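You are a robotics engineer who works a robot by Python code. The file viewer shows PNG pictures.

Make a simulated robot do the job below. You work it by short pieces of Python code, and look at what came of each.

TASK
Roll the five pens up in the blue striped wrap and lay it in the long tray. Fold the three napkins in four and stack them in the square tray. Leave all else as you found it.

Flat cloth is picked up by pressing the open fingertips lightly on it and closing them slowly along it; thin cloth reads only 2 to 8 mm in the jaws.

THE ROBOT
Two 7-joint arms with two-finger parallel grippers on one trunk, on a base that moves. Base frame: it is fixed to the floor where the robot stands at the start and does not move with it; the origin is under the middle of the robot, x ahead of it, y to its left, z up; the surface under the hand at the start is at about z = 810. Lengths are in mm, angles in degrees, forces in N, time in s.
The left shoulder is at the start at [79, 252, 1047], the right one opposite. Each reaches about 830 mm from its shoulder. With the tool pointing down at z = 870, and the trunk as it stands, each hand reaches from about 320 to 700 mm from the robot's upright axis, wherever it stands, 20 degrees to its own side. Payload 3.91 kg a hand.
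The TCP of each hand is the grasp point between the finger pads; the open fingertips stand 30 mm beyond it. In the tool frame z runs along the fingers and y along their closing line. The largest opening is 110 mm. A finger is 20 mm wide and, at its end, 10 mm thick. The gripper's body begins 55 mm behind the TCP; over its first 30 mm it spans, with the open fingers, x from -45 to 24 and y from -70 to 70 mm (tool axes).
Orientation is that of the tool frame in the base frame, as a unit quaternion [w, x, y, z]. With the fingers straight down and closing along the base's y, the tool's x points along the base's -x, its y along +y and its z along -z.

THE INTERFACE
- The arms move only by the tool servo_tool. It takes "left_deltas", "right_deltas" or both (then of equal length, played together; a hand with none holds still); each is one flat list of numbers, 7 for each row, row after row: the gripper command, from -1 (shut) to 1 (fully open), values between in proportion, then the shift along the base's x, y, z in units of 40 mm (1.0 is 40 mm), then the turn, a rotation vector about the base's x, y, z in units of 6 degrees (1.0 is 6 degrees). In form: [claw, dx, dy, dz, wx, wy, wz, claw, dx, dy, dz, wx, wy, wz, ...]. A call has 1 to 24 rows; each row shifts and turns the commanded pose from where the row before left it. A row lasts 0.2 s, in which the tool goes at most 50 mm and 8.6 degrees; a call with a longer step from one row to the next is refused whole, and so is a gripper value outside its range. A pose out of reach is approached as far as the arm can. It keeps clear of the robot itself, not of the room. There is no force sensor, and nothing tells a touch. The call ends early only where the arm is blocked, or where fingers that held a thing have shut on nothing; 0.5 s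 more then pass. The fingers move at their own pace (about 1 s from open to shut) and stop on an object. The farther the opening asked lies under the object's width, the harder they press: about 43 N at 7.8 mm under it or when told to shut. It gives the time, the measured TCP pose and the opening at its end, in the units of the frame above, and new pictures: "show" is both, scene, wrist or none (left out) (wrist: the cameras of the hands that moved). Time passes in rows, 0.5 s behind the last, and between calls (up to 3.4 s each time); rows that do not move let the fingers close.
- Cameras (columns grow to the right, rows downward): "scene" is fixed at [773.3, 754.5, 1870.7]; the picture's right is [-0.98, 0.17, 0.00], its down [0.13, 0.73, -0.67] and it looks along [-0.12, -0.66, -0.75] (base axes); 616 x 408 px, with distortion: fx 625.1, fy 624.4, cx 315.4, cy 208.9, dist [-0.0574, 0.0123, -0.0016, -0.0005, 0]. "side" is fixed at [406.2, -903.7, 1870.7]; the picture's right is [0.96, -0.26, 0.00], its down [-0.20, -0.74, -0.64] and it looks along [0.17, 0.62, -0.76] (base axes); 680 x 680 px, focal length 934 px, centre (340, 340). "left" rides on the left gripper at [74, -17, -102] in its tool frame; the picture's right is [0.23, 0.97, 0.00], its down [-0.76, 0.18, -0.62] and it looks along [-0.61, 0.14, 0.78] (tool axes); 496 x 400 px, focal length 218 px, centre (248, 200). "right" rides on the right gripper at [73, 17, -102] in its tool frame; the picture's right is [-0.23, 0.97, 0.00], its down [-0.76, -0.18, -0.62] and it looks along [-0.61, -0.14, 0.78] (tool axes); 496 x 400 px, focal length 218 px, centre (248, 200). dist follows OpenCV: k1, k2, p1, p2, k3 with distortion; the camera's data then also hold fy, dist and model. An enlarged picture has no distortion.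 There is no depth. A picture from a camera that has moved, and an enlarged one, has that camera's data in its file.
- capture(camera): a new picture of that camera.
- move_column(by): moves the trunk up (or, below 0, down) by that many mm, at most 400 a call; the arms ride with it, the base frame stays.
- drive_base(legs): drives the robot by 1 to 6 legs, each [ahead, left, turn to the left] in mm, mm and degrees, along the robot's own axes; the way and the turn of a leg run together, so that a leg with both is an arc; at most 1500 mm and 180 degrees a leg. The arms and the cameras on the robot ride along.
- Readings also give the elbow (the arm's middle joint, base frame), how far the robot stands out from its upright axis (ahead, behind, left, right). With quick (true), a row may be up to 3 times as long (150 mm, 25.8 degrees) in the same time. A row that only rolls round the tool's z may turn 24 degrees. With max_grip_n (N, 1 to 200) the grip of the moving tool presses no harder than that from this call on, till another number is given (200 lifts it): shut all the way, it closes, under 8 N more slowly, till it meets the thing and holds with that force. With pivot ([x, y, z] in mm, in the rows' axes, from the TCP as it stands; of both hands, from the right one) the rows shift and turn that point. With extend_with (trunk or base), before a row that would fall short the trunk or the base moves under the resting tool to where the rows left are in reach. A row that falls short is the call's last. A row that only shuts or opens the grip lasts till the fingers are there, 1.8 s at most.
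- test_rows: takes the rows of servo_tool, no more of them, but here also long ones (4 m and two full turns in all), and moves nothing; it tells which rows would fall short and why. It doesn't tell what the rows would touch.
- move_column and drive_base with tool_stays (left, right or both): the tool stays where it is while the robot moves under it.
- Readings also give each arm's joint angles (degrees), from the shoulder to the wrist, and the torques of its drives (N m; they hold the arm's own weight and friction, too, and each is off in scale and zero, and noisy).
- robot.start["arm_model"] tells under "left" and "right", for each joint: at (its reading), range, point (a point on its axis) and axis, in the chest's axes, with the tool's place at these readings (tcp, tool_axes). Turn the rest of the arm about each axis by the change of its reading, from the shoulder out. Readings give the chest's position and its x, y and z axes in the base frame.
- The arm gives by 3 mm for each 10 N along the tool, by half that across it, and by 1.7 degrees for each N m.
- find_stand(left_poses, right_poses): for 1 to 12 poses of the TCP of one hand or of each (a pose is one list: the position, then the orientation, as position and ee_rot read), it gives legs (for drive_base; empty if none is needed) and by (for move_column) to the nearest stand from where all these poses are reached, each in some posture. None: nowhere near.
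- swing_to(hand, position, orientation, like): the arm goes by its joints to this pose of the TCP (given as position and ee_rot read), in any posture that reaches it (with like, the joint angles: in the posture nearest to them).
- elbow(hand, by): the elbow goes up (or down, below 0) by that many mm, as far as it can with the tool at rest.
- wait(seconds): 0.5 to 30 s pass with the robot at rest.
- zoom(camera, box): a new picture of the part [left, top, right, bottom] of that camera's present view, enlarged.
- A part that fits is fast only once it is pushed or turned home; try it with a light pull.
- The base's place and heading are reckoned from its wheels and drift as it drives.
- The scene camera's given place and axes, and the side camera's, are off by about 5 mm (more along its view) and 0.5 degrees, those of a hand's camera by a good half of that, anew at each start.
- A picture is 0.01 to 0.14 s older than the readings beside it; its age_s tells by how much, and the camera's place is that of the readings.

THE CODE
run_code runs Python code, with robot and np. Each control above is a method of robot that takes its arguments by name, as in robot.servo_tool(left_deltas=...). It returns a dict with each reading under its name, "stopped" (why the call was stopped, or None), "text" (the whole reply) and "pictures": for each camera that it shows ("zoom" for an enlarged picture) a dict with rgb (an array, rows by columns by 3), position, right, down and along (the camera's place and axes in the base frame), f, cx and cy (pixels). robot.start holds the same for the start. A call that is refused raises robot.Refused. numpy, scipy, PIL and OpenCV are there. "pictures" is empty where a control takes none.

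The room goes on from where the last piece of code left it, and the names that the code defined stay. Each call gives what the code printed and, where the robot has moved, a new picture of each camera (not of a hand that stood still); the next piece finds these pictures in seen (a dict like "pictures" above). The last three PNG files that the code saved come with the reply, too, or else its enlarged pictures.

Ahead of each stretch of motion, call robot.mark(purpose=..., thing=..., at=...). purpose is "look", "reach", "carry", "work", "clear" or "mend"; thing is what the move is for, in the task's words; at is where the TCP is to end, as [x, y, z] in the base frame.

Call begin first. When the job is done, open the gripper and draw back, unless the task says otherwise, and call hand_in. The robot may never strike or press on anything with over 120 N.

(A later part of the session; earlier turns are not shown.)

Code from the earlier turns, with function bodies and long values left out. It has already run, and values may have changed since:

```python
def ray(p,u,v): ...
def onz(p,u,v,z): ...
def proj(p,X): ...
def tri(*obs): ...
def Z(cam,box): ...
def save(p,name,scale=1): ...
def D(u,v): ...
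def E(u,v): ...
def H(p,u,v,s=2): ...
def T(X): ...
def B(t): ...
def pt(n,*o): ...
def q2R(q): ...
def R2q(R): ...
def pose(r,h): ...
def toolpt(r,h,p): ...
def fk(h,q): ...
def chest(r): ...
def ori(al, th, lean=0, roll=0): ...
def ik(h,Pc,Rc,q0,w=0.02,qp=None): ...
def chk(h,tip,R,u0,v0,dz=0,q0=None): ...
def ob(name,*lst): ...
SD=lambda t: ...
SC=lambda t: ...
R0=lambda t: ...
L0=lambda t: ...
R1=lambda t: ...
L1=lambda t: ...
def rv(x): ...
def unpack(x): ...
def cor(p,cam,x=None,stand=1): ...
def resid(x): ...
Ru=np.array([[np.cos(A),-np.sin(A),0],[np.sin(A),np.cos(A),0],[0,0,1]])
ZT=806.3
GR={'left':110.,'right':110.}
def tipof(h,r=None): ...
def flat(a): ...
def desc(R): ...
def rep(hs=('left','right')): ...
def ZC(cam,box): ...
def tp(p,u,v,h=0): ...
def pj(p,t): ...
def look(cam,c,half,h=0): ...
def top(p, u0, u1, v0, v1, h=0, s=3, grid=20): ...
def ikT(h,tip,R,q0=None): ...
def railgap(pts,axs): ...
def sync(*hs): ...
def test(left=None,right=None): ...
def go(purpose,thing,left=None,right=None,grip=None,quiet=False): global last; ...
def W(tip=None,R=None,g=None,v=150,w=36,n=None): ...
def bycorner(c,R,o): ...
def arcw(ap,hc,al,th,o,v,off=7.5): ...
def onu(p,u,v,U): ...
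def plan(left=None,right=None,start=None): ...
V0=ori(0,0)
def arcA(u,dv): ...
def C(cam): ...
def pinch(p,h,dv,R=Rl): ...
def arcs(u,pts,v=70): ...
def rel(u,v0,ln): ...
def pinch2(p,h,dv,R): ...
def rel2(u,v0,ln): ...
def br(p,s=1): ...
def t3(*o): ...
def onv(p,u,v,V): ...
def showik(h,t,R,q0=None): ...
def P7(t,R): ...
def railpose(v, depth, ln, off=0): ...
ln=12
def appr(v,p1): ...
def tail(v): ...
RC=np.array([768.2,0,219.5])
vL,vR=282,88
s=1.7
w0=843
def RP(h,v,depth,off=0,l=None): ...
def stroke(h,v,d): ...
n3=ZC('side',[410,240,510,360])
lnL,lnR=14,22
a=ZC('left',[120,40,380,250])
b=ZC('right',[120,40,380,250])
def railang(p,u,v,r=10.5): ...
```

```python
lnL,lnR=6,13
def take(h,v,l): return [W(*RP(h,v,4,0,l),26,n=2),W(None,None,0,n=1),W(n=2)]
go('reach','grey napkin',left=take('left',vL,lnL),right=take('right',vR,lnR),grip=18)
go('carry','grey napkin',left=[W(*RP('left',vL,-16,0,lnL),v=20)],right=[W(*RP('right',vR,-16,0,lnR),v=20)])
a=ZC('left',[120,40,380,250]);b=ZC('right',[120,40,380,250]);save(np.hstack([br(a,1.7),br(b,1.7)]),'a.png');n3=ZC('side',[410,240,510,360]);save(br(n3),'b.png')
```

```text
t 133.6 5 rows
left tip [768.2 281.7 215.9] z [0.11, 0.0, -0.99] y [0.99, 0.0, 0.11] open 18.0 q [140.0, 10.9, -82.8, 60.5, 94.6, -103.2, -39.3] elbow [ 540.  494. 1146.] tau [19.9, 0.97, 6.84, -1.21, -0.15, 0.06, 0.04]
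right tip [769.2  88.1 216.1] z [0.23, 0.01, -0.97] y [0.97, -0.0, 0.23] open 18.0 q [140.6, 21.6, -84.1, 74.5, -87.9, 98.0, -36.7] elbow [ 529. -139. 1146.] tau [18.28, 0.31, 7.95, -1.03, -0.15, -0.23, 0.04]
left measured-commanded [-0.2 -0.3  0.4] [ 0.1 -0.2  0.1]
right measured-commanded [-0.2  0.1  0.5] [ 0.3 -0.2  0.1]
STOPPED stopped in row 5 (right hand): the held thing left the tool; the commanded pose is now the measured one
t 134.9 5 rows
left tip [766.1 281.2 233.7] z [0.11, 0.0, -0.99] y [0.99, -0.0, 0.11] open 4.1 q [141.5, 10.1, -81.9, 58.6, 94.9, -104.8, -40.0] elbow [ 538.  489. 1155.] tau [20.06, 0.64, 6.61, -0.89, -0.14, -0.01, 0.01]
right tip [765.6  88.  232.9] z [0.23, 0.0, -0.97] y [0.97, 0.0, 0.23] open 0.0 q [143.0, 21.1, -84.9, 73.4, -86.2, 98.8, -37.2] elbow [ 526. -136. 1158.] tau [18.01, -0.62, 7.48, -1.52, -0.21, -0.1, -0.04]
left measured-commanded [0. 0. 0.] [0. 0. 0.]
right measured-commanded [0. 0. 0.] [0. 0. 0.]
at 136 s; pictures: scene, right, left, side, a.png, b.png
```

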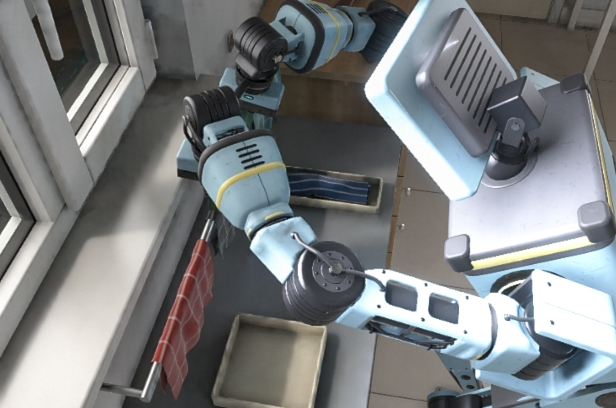

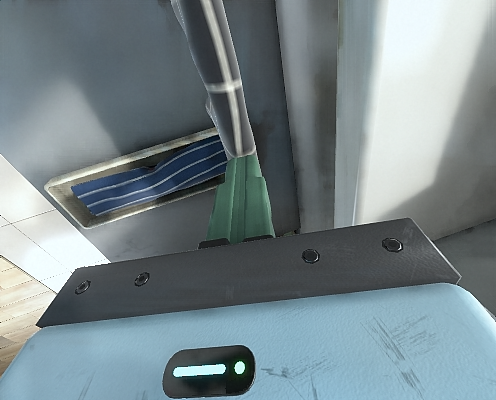

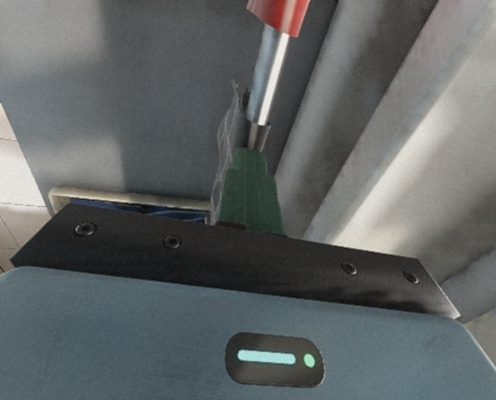

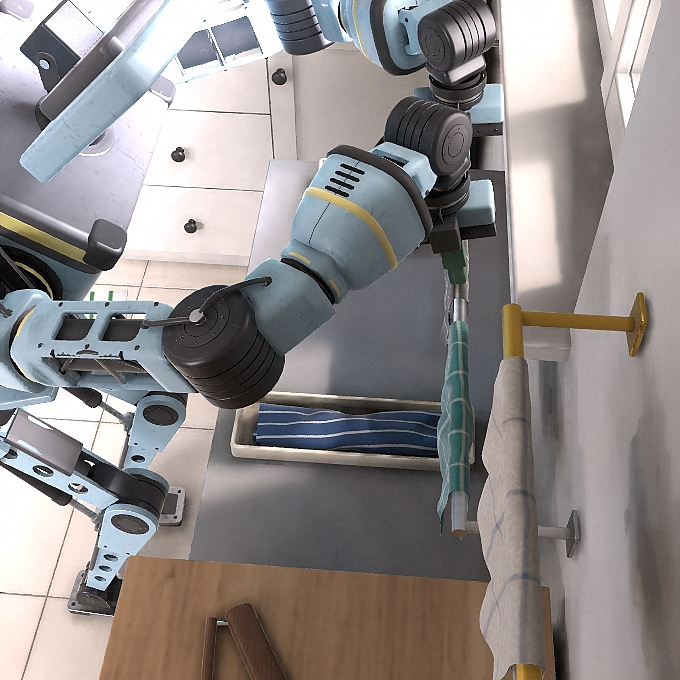

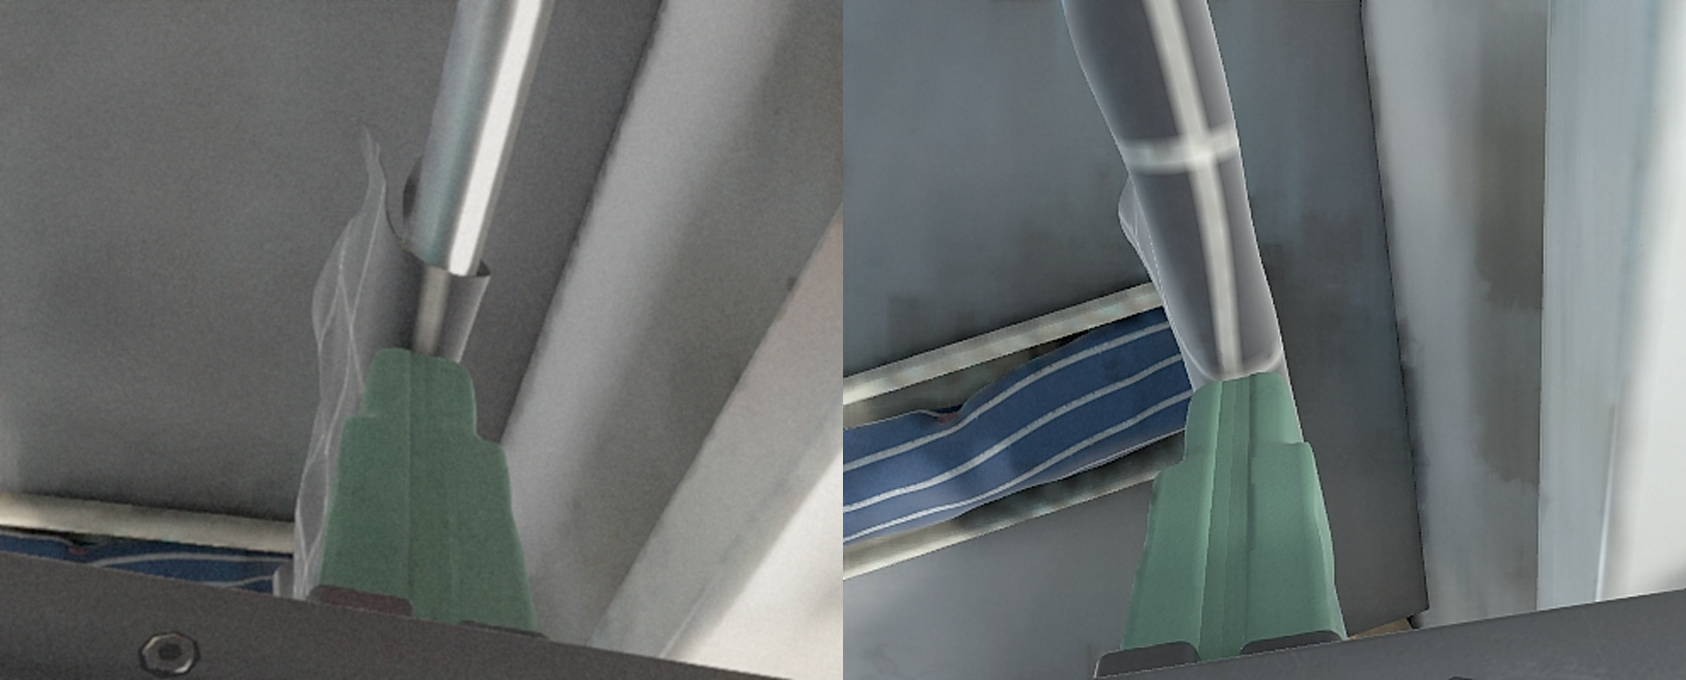

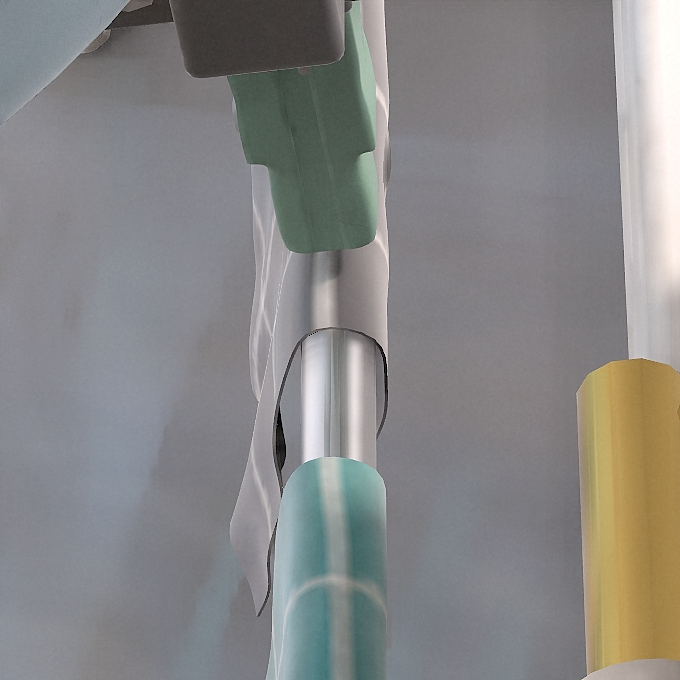

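```python
print('L',[railang(*H(a,*uv,s)) for uv in[(436,270),(428,340)]],'R',[railang(*H(b,uv[0]-w0,uv[1],s)) for uv in[(1198,148),(1229,365)]])
GR['left']=GR['right']=0;lnL,lnR=10,10
def take2(h,v,l): return [W(*RP(h,v,-16,0,l),36,n=2.5),W(*RP(h,v,22,0,l),36,v=60),W(None,None,0,n=1),W(n=2),W(*RP(h,v,3,0,l),v=25)]
go('mend','grey napkin',left=take2('left',vL,lnL),right=take2('right',vR,lnR),grip=14)
a=ZC('left',[120,40,380,250]);b=ZC('right',[120,40,380,250]);save(np.hstack([br(a,1.7),br(b,1.7)]),'a.png');n3=ZC('side',[410,240,510,360]);save(br(n3),'b.png')
```

```text
L [(307, 12), (293, 1)] R [(140, -12), (100, 16)]
t 140.4 13 rows
left tip [768.3 282.2 215.1] z [0.17, 0.0, -0.99] y [0.99, -0.0, 0.17] open 18.0 q [139.3, 13.0, -81.5, 65.8, 91.6, -101.5, -36.7] elbow [ 541.  506. 1142.] tau [22.63, 0.62, 8.73, -1.24, -0.61, 0.4, -0.08]
right tip [769.2  87.9 216.6] z [0.17, -0.0, -0.99] y [0.99, 0.0, 0.17] open 18.0 q [141.3, 19.6, -85.1, 69.9, -85.3, 100.0, -39.1] elbow [ 531. -127. 1149.] tau [20.04, 0.1, 8.94, -1.76, -0.52, -0.51, 0.0]
left measured-commanded [-0.2  0.2 -1.4] [ 0.1  0.2 -0.2]
right measured-commanded [ 0.2 -0.1  0.1] [-0.2  0.2  0.1]
at 142 s; pictures: scene, right, left, side, a.png, b.png
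```

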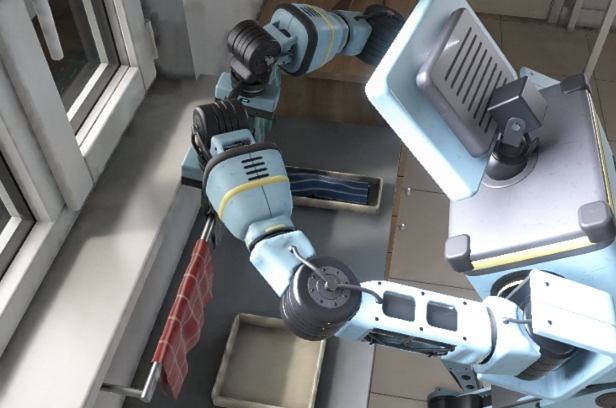

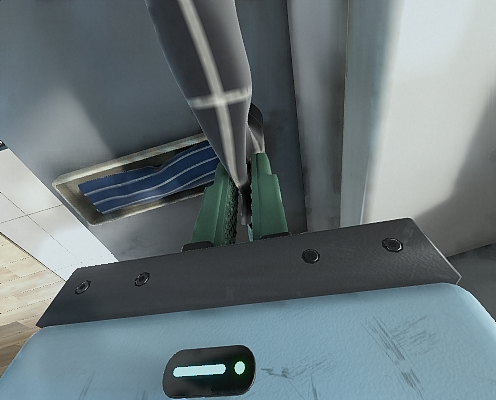

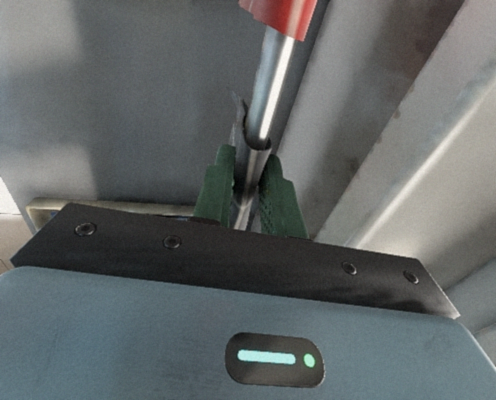

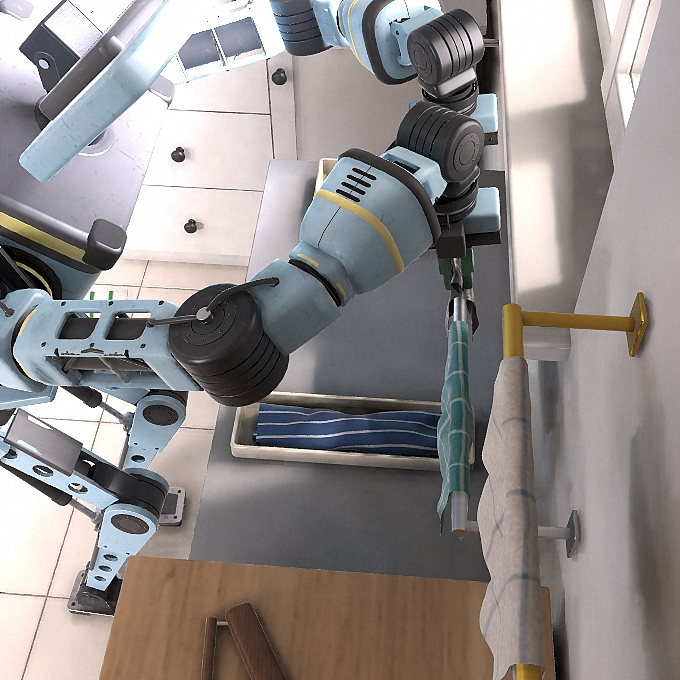

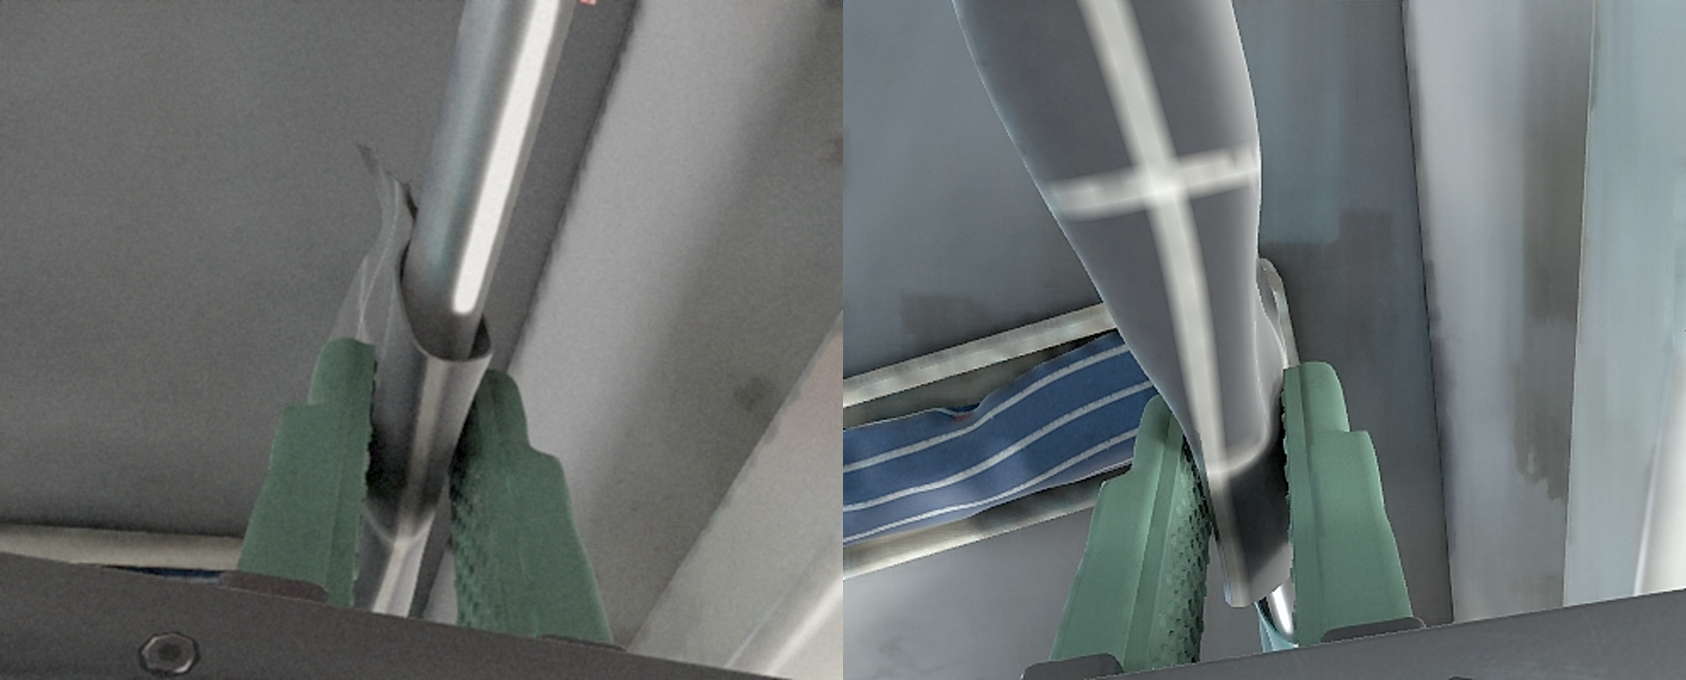

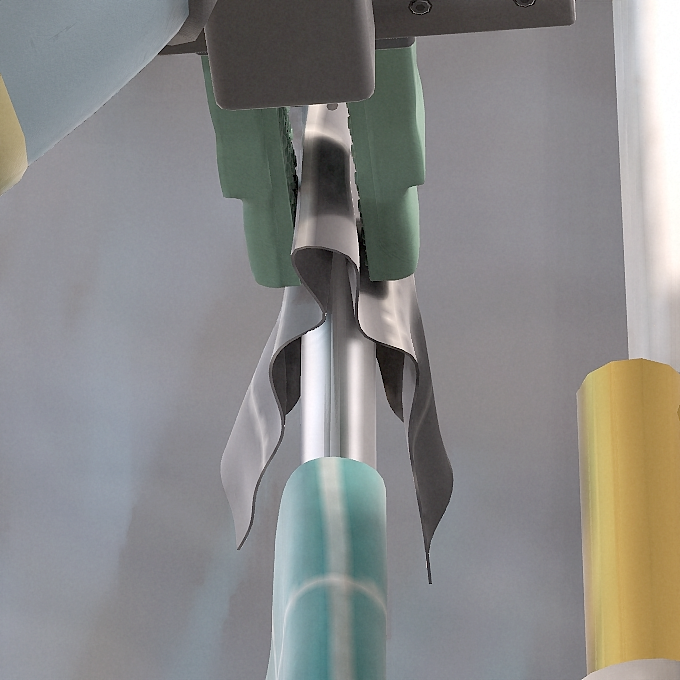

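```python
import inspect
rep()
print(RC, GR)
```

```text
left tip [768.3 282.2 215.1] z [0.17, 0.0, -0.99] y [0.99, -0.0, 0.17] open 18.0 q [139.3, 13.0, -81.5, 65.8, 91.6, -101.5, -36.7] elbow [ 541.  506. 1142.] tau [22.63, 0.62, 8.73, -1.24, -0.61, 0.4, -0.08]
right tip [769.2  87.9 216.6] z [0.17, -0.0, -0.99] y [0.99, 0.0, 0.17] open 18.0 q [141.3, 19.6, -85.1, 69.9, -85.3, 100.0, -39.1] elbow [ 531. -127. 1149.] tau [20.04, 0.1, 8.94, -1.76, -0.52, -0.51, 0.0]
[768.2   0.  219.5] {'left': np.float64(0.0), 'right': np.float64(0.0)}
at 142 s; pictures: none, as the robot has not moved
```

```python
go('work','grey napkin',left=[W(*RP('left',282,-16,0,10),v=22),W(n=1)],right=[W(*RP('right',88,-16,0,10),v=22),W(n=1)],grip=14)
a=C('left');b=C('right');s=C('side')
save(np.hstack([br(a,1.3)['rgb'] if isinstance(br(a,1.3),dict) else br(a,1.3),br(b,1.3)['rgb'] if isinstance(br(b,1.3),dict) else br(b,1.3)]),'h.png',1.5)
```

```text
t 143.9 6 rows
left tip [765.5 282.3 235.4] z [0.18, 0.0, -0.98] y [0.98, -0.0, 0.18] open 2.3 q [140.9, 12.4, -80.5, 64.4, 92.0, -103.2, -37.3] elbow [ 538.  503. 1152.] tau [19.45, 0.75, 6.62, -1.15, -0.15, 0.12, -0.04]
right tip [766.1  87.7 235.5] z [0.18, 0.0, -0.98] y [0.98, -0.0, 0.18] open 2.3 q [142.8, 19.4, -84.2, 69.1, -84.7, 101.3, -39.3] elbow [ 528. -126. 1158.] tau [17.91, -0.09, 7.75, -1.31, -0.08, -0.14, 0.02]
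left measured-commanded [0.3 0.3 0.1] [ 0.  -0.2  0. ]
right measured-commanded [ 0.4 -0.3  0.2] [ 0.2 -0.2  0. ]
at 144 s; pictures: scene, right, left, side, h.png
```

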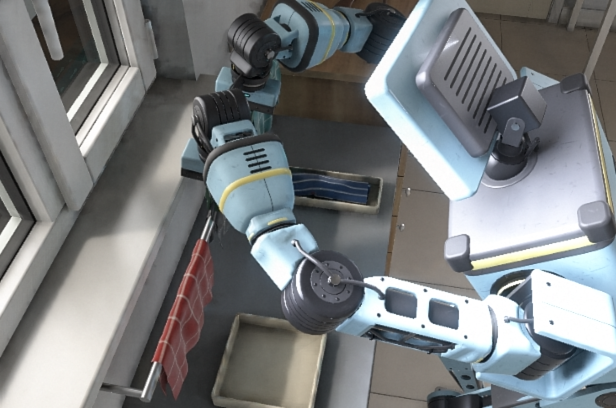

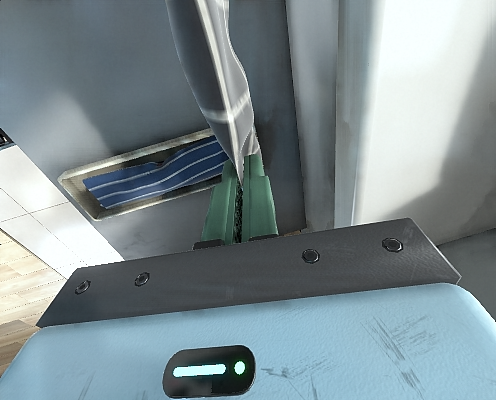

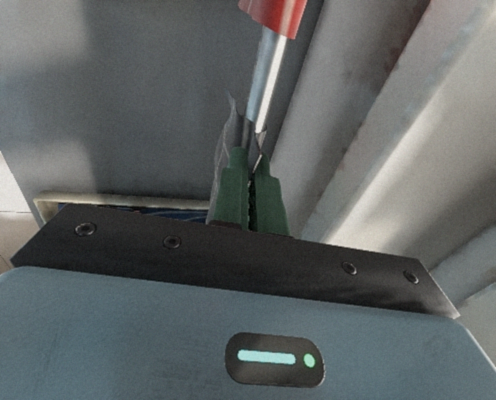

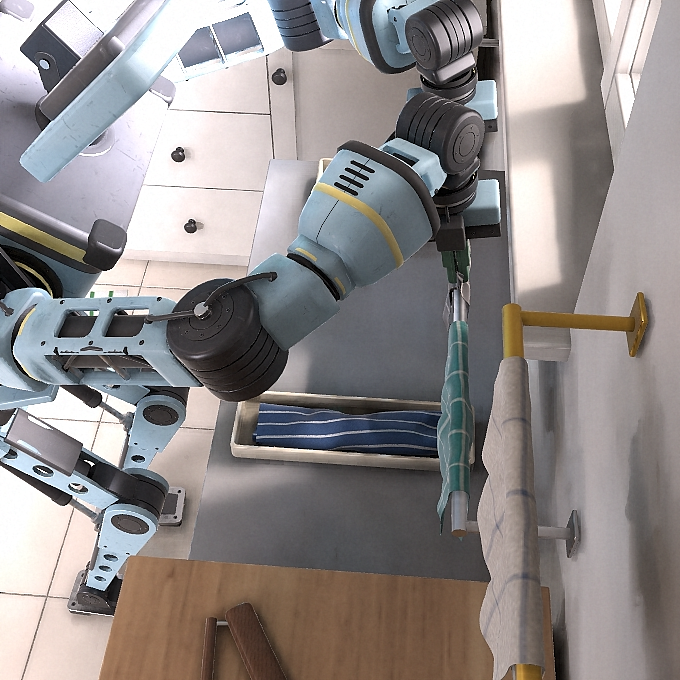

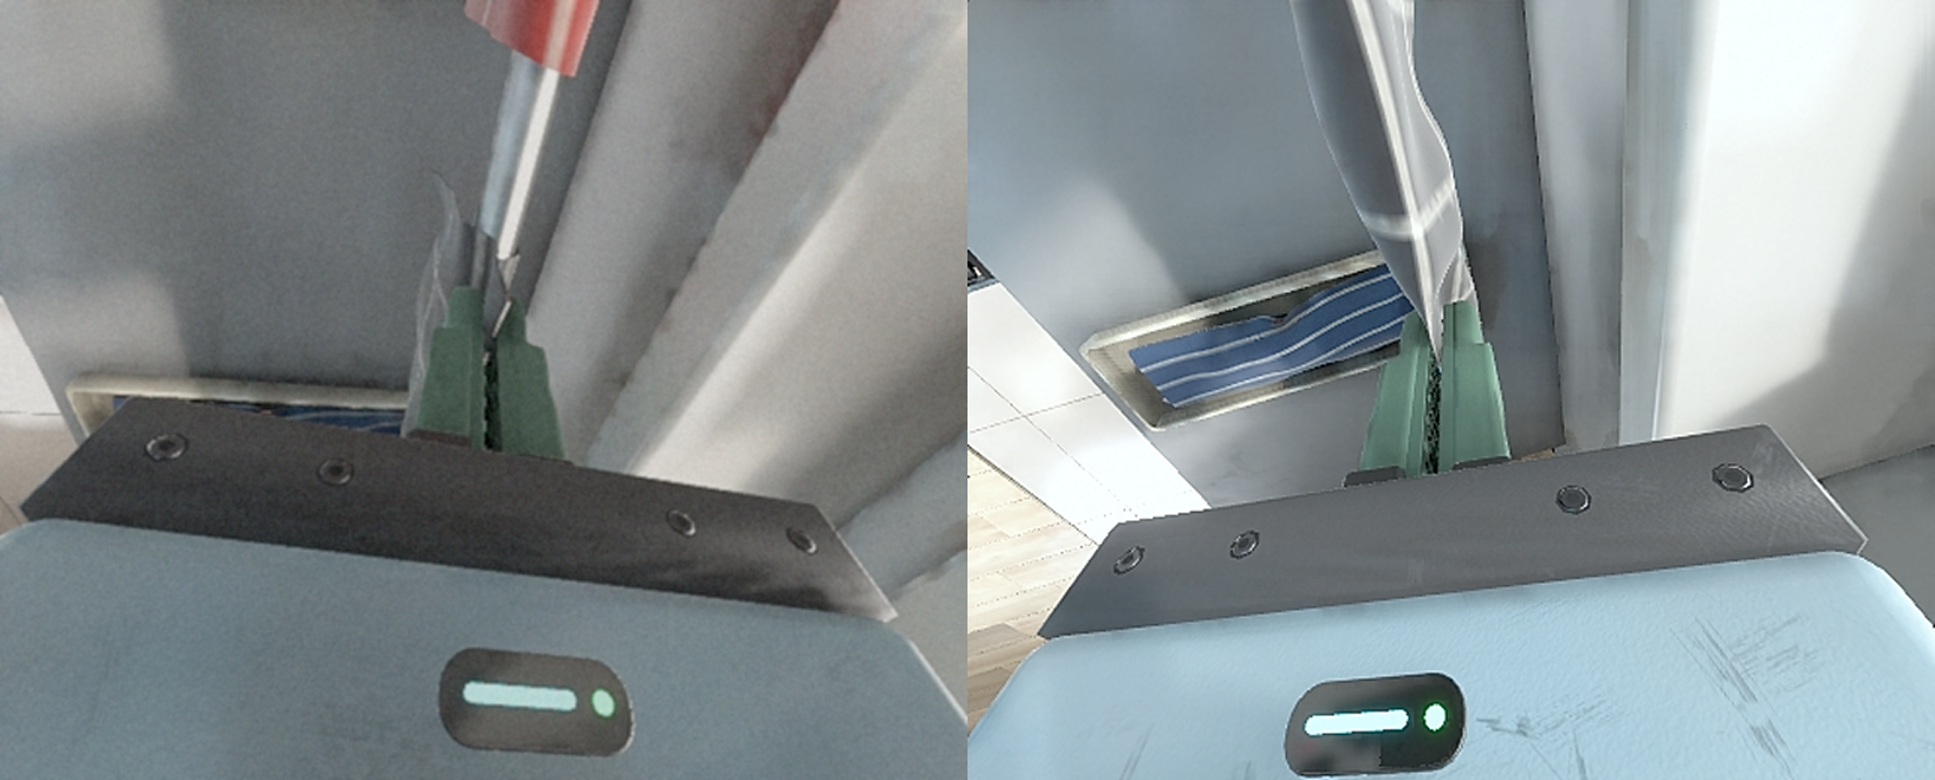

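```python
a=ZC('left',[180,90,310,220]);b=ZC('right',[180,90,310,220])
save(np.hstack([br(a,1.6) if not isinstance(br(a,1.6),dict) else br(a,1.6)['rgb'],b['rgb']]),'h.png',1.3)
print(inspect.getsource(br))
```

```text
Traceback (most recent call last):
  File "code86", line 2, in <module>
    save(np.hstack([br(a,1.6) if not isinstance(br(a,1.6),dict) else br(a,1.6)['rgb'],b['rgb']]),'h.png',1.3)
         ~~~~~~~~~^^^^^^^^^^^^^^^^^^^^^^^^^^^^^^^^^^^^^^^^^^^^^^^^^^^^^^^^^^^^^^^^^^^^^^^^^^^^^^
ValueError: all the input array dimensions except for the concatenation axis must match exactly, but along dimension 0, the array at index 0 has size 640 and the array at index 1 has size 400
at 144 s; pictures: 315_zoom.png, 316_zoom.png
```

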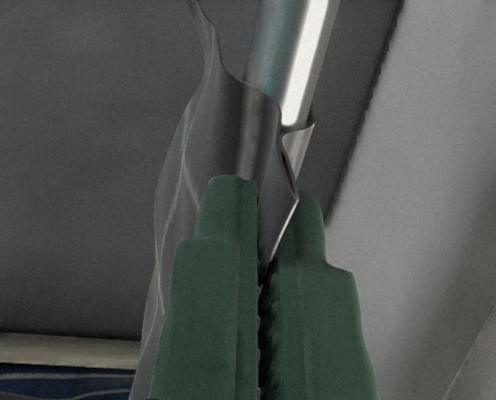

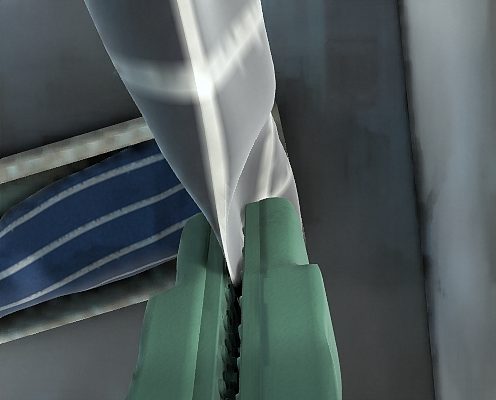

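```python
def carry1(v,dv): return [W([745,v,285],ori(-90,0,16),v=90),W([668,v+dv*0.3,315],ori(-90,0,25),v=120),W([660,v+dv*0.6,230],ori(-90,0,28),v=140),W([700,v+dv,135],ori(-90,0,30),v=130)]
L=carry1(282,18);Rr=carry1(88,18)
test(L,Rr)
```

```text
14 rows every row is in reach
at 144 s; pictures: scene, side
```

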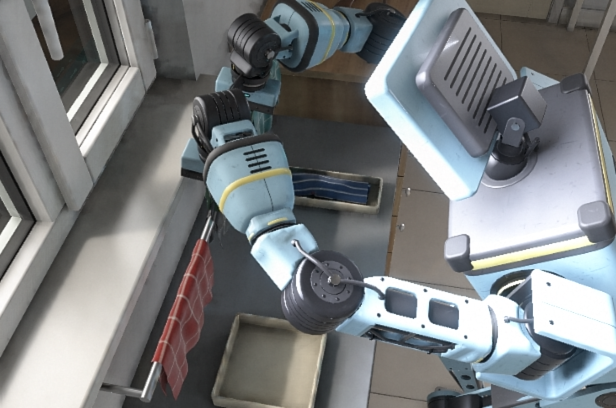

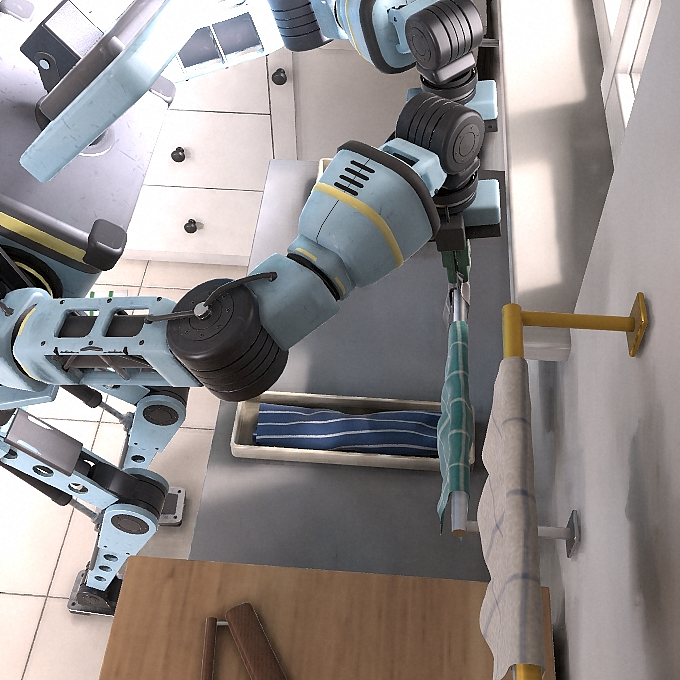

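```python
go('carry','grey napkin',L,Rr,grip=14)
```

```text
t 147.5 14 rows
left tip [700.3 300.  134.1] z [0.5, 0.0, -0.87] y [0.87, 0.0, 0.5] open 2.3 q [134.6, 29.9, -88.2, 111.7, 72.5, -89.1, -8.3] elbow [ 521.  600. 1107.] tau [16.76, 0.66, 8.26, -1.59, -0.45, 0.0, -0.04]
right tip [700.9 106.3 134.4] z [0.5, 0.0, -0.87] y [0.87, 0.0, 0.5] open 2.3 q [137.1, 31.5, -91.0, 112.5, -106.2, 86.6, -8.4] elbow [ 515. -192. 1118.] tau [15.37, 0.21, 8.79, -1.41, -0.38, -0.11, 0.05]
left measured-commanded [ 0.3  0.  -0.9] [0.  0.2 0.1]
right measured-commanded [ 0.9  0.3 -0.6] [-0.1  0.1  0.1]
at 148 s; pictures: scene, right, left, side
```

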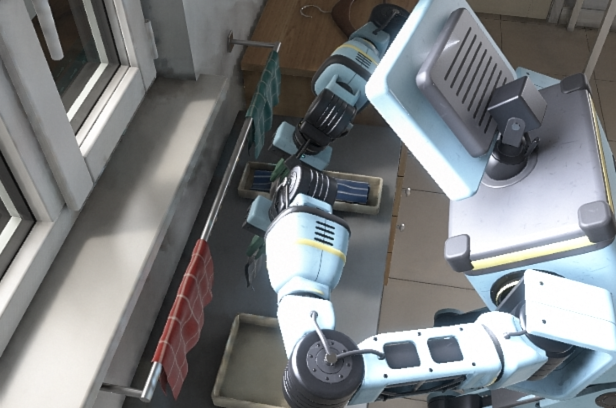

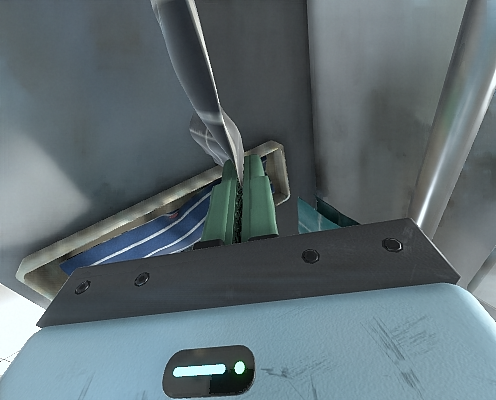

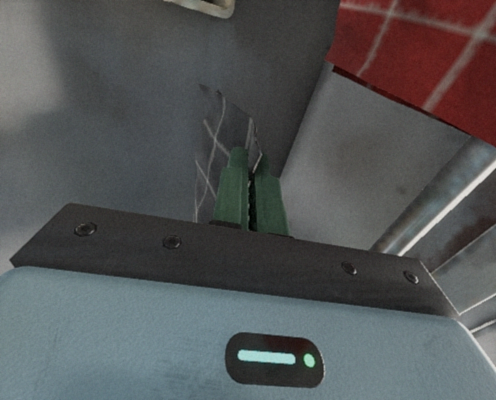

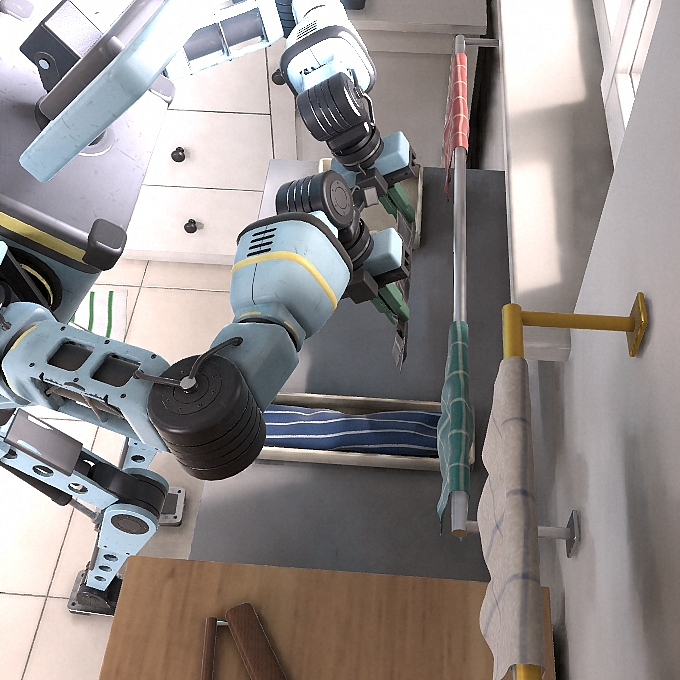

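```python
a=ZC('side',[350,280,450,380]);b=ZC('scene',[215,205,305,295]);c=ZC('left',[160,60,300,230])
save(br(a,1.0),'a.png',1);save(br(b,1.5),'b.png',1);save(br(c,1.5),'c.png',1)
```

```text
at 149 s; pictures: a.png, b.png, c.png
```

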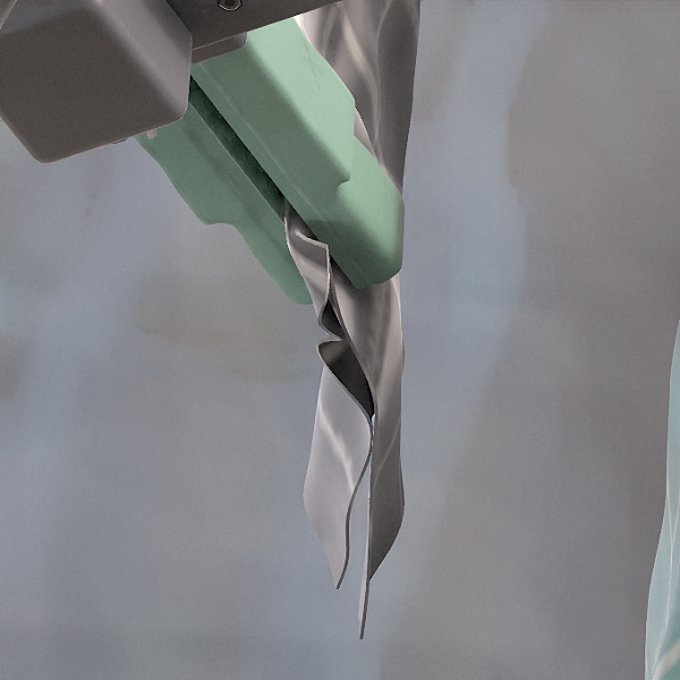

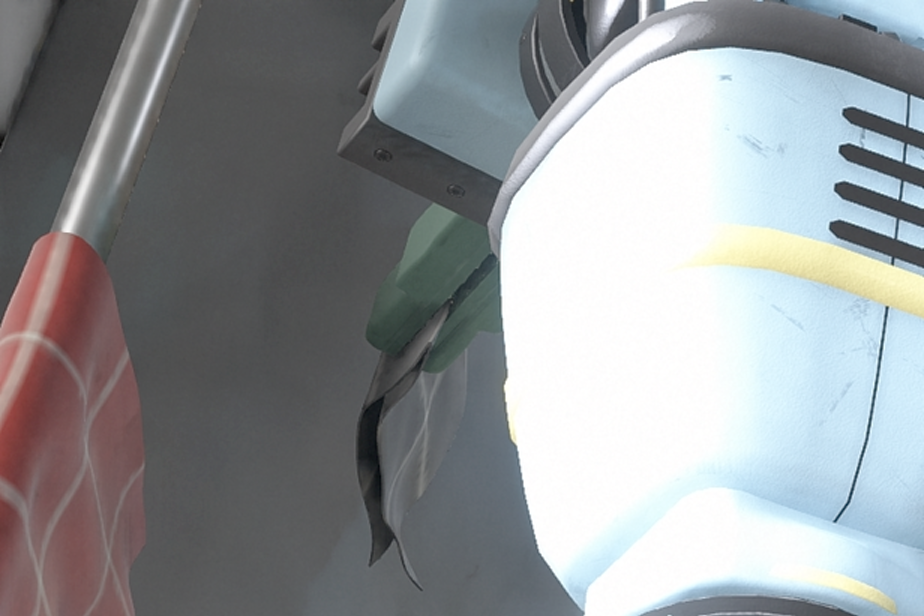

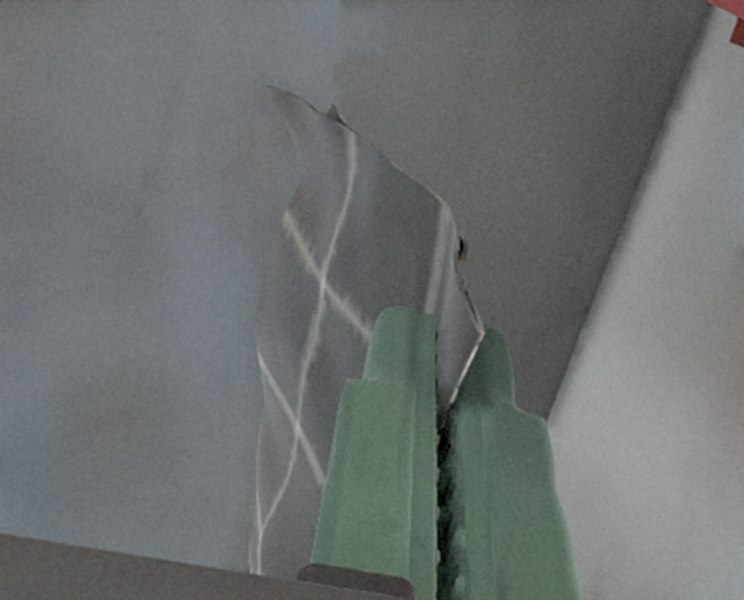

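```python
def lay(v,dh=0): return [W([692,v,106],ori(-90,0,30),v=110),W([650,v,66],ori(-90,0,31),v=120),W([605,v,28],ori(-90,0,33),v=110),W([583,v,12+dh],ori(-90,0,34),v=70)]
L=lay(300,1.5);Rr=lay(106,0)
test(L,Rr)
go('carry','grey napkin',L,Rr,grip=14)
s=look('side',[640,200],170,0);save(br(s),'a.png',1)
s2=look('scene',[640,200],170,0);save(br(s2),'b.png',1.5)
```

```text
9 rows every row is in reach
t 151.0 9 rows
left tip [582.5 299.5  12.6] z [0.56, 0.0, -0.83] y [0.83, 0.0, 0.56] open 2.3 q [122.0, 29.5, -99.6, 137.3, 49.9, -94.8, 18.6] elbow [ 527.  598. 1039.] tau [13.74, 0.04, 7.11, 0.48, -0.57, -0.12, -0.13]
right tip [583.6 105.4  11.1] z [0.56, -0.0, -0.83] y [0.83, 0.0, 0.56] open 2.3 q [124.4, 31.4, -102.4, 138.2, -130.0, 92.2, 19.0] elbow [ 523. -192. 1051.] tau [13.15, -0.49, 7.78, 0.52, -0.41, 0.12, -0.02]
left measured-commanded [-0.5 -0.5 -0.9] [-0.   0.2  0. ]
right measured-commanded [ 0.6 -0.6 -0.9] [-0.1  0.2  0.1]
at 151 s; pictures: scene, right, left, side, a.png, b.png
```

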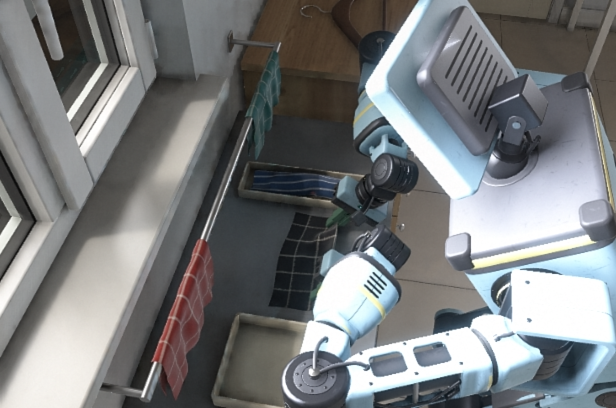

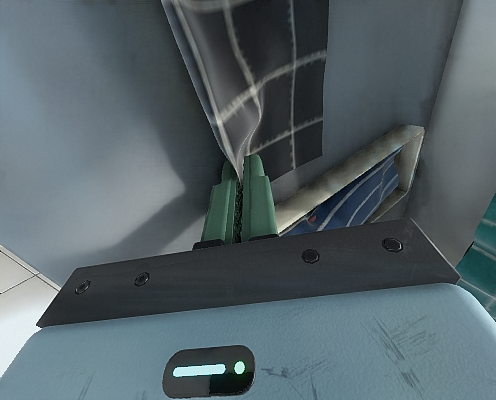

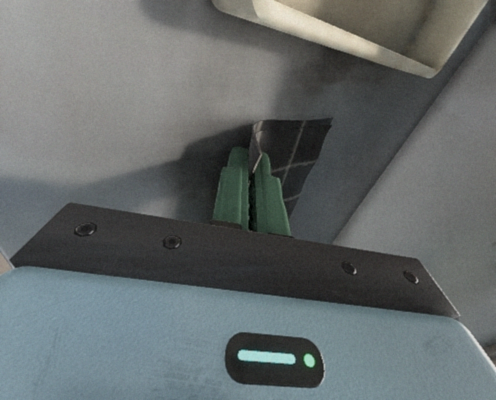

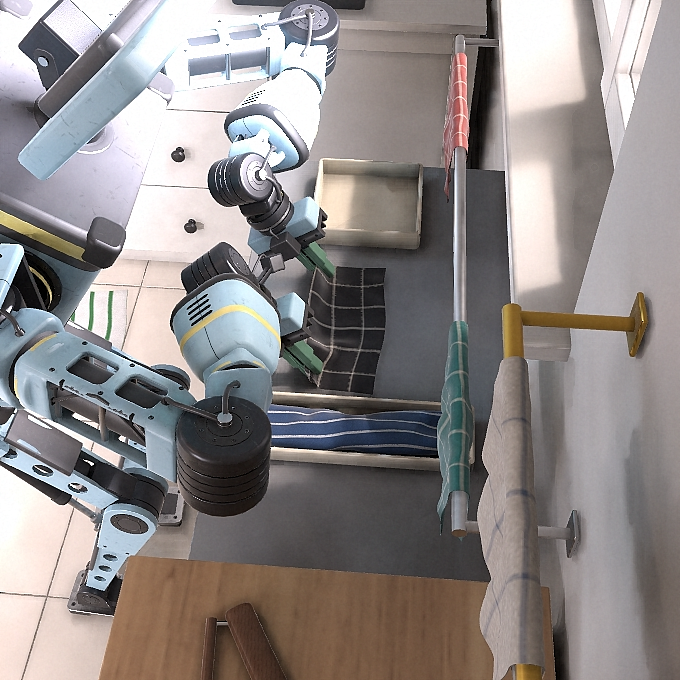

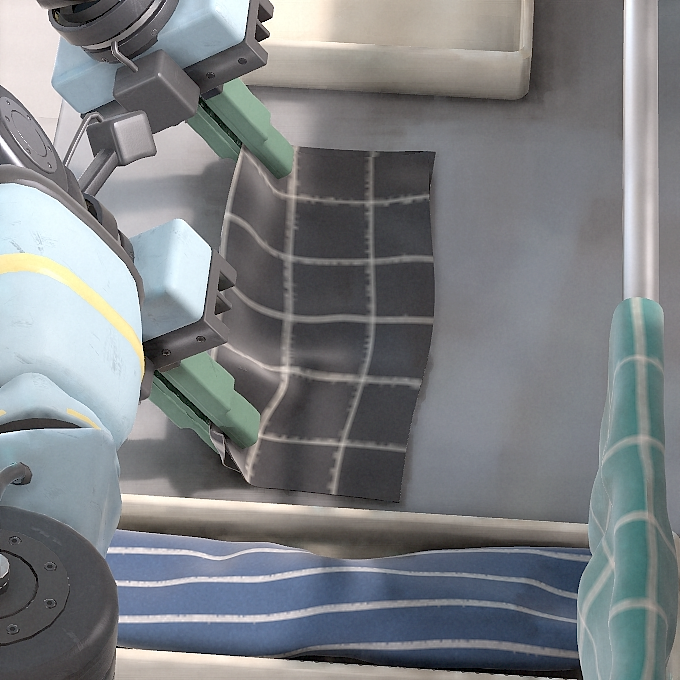

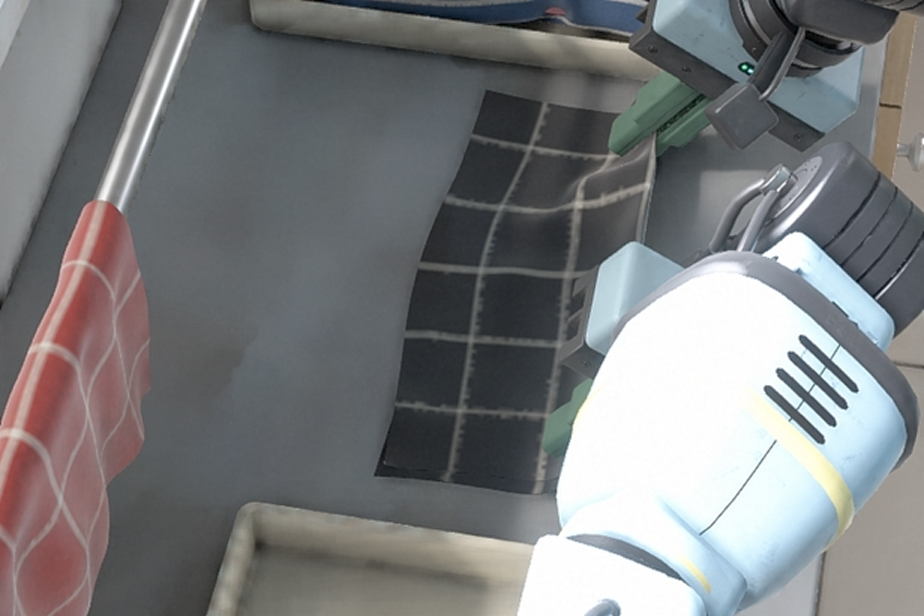

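```python
def letgo(v,dh=0): return [W([578,v,16+dh],ori(-90,0,32),18,v=40,n=2),W([550,v,16+dh],ori(-90,0,24),22,v=70),W([540,v,55],ori(-90,0,18),26,v=120)]
L=letgo(300,1.5)+[W([590,318,110],ori(-45,0,8),30,v=160,w=42),W([622,326,75],V0,30,v=120,w=42)]
Rr=letgo(106)+[W([590,50,190],ori(-90,0,20),36,v=190),W([670,-10,275],ori(-90,0,20),36,v=160)]
test(L,Rr)
go('clear','grey napkin',L,Rr)
s=look('side',[640,200],170,0);save(top(s,520,760,60,380,3,3),'a.png',1)
s2=C('left');save(br(dict(rgb=top(s2,520,760,160,400,3,3))),'b.png',1)
```

```text
17 rows every row is in reach
t 155.0 17 rows
left tip [622.1 326.2  74.4] z [-0.0, -0.0, -1.0] y [-0.0, 1.0, -0.0] open 29.9 q [126.6, 32.7, -84.6, 108.3, 95.1, -96.0, 76.0] elbow [ 519.  615. 1066.] tau [16.51, 0.64, 8.51, -0.34, -0.07, 0.04, -0.11]
right tip [669.8 -10.  274.5] z [0.35, -0.0, -0.94] y [0.94, 0.0, 0.35] open 36.8 q [147.2, 44.1, -77.9, 103.7, -83.8, 103.7, -29.6] elbow [ 459. -255. 1157.] tau [13.92, -1.94, 7.53, -2.07, -0.35, -0.24, 0.07]
left measured-commanded [ 0.1  0.2 -0.6] [-0.   0.1  0.1]
right measured-commanded [-0.2  0.  -0.5] [-0.2 -0.2  0.2]
at 155 s; pictures: scene, right, left, side, a.png, b.png
```

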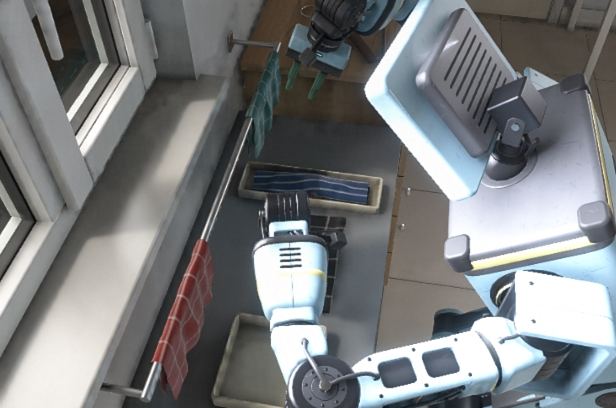

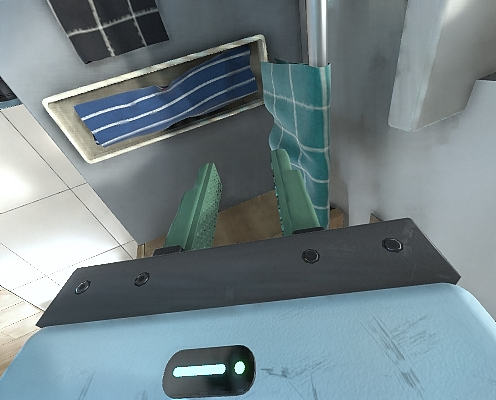

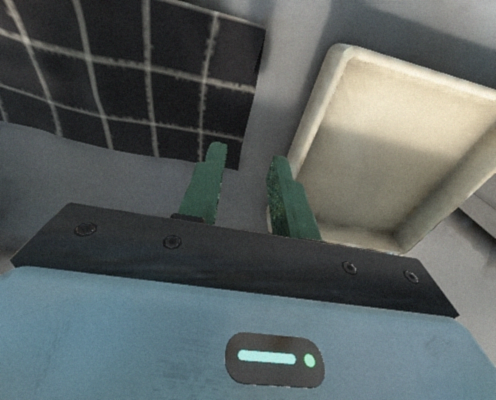

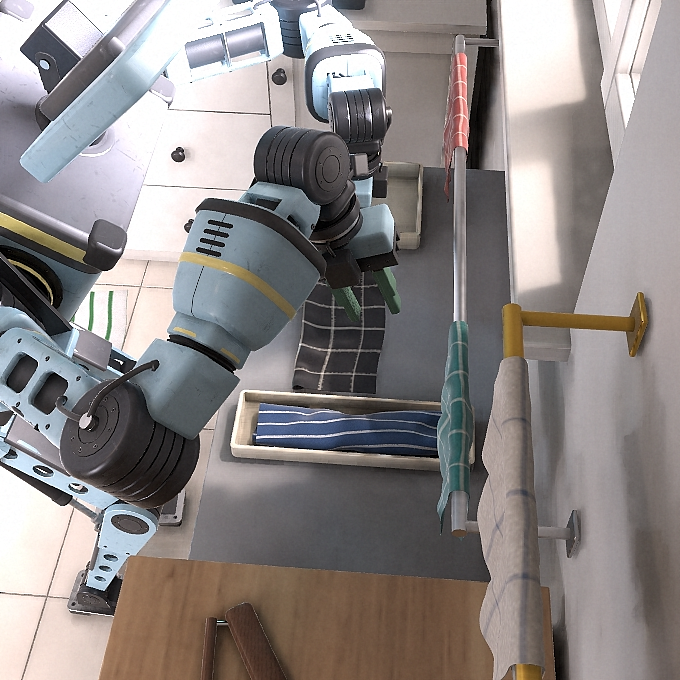

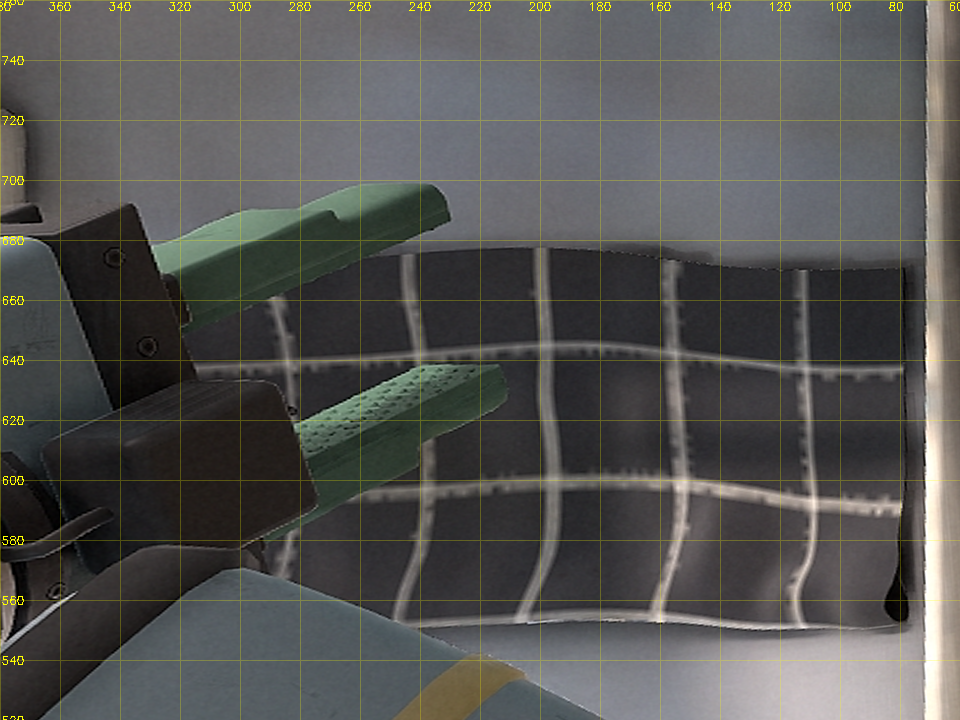

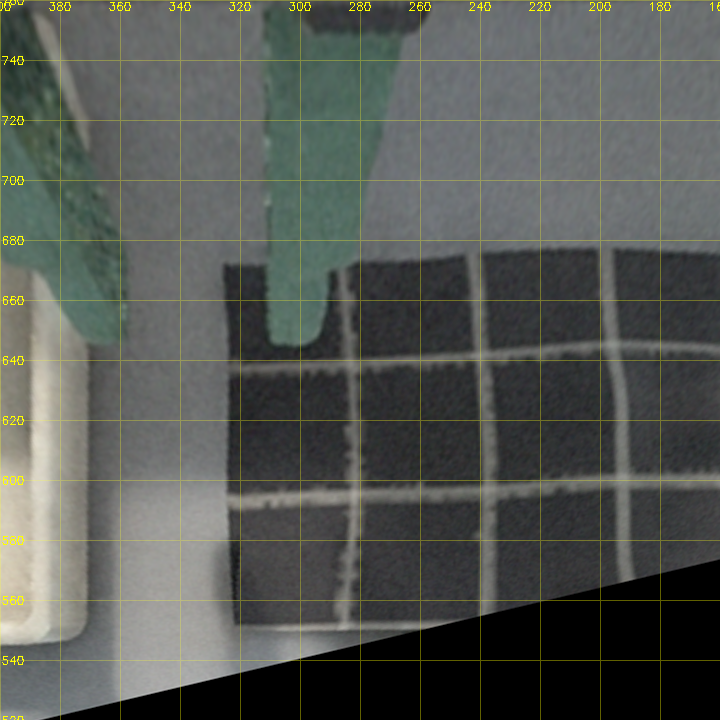

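```python
a=look('left',[611,320],60,2);save(br(a,2),'a.png',1)
b=look('right',[611,100],70,2);save(br(b,2),'b.png',1)
```

```text
at 155 s; pictures: a.png, b.png
```

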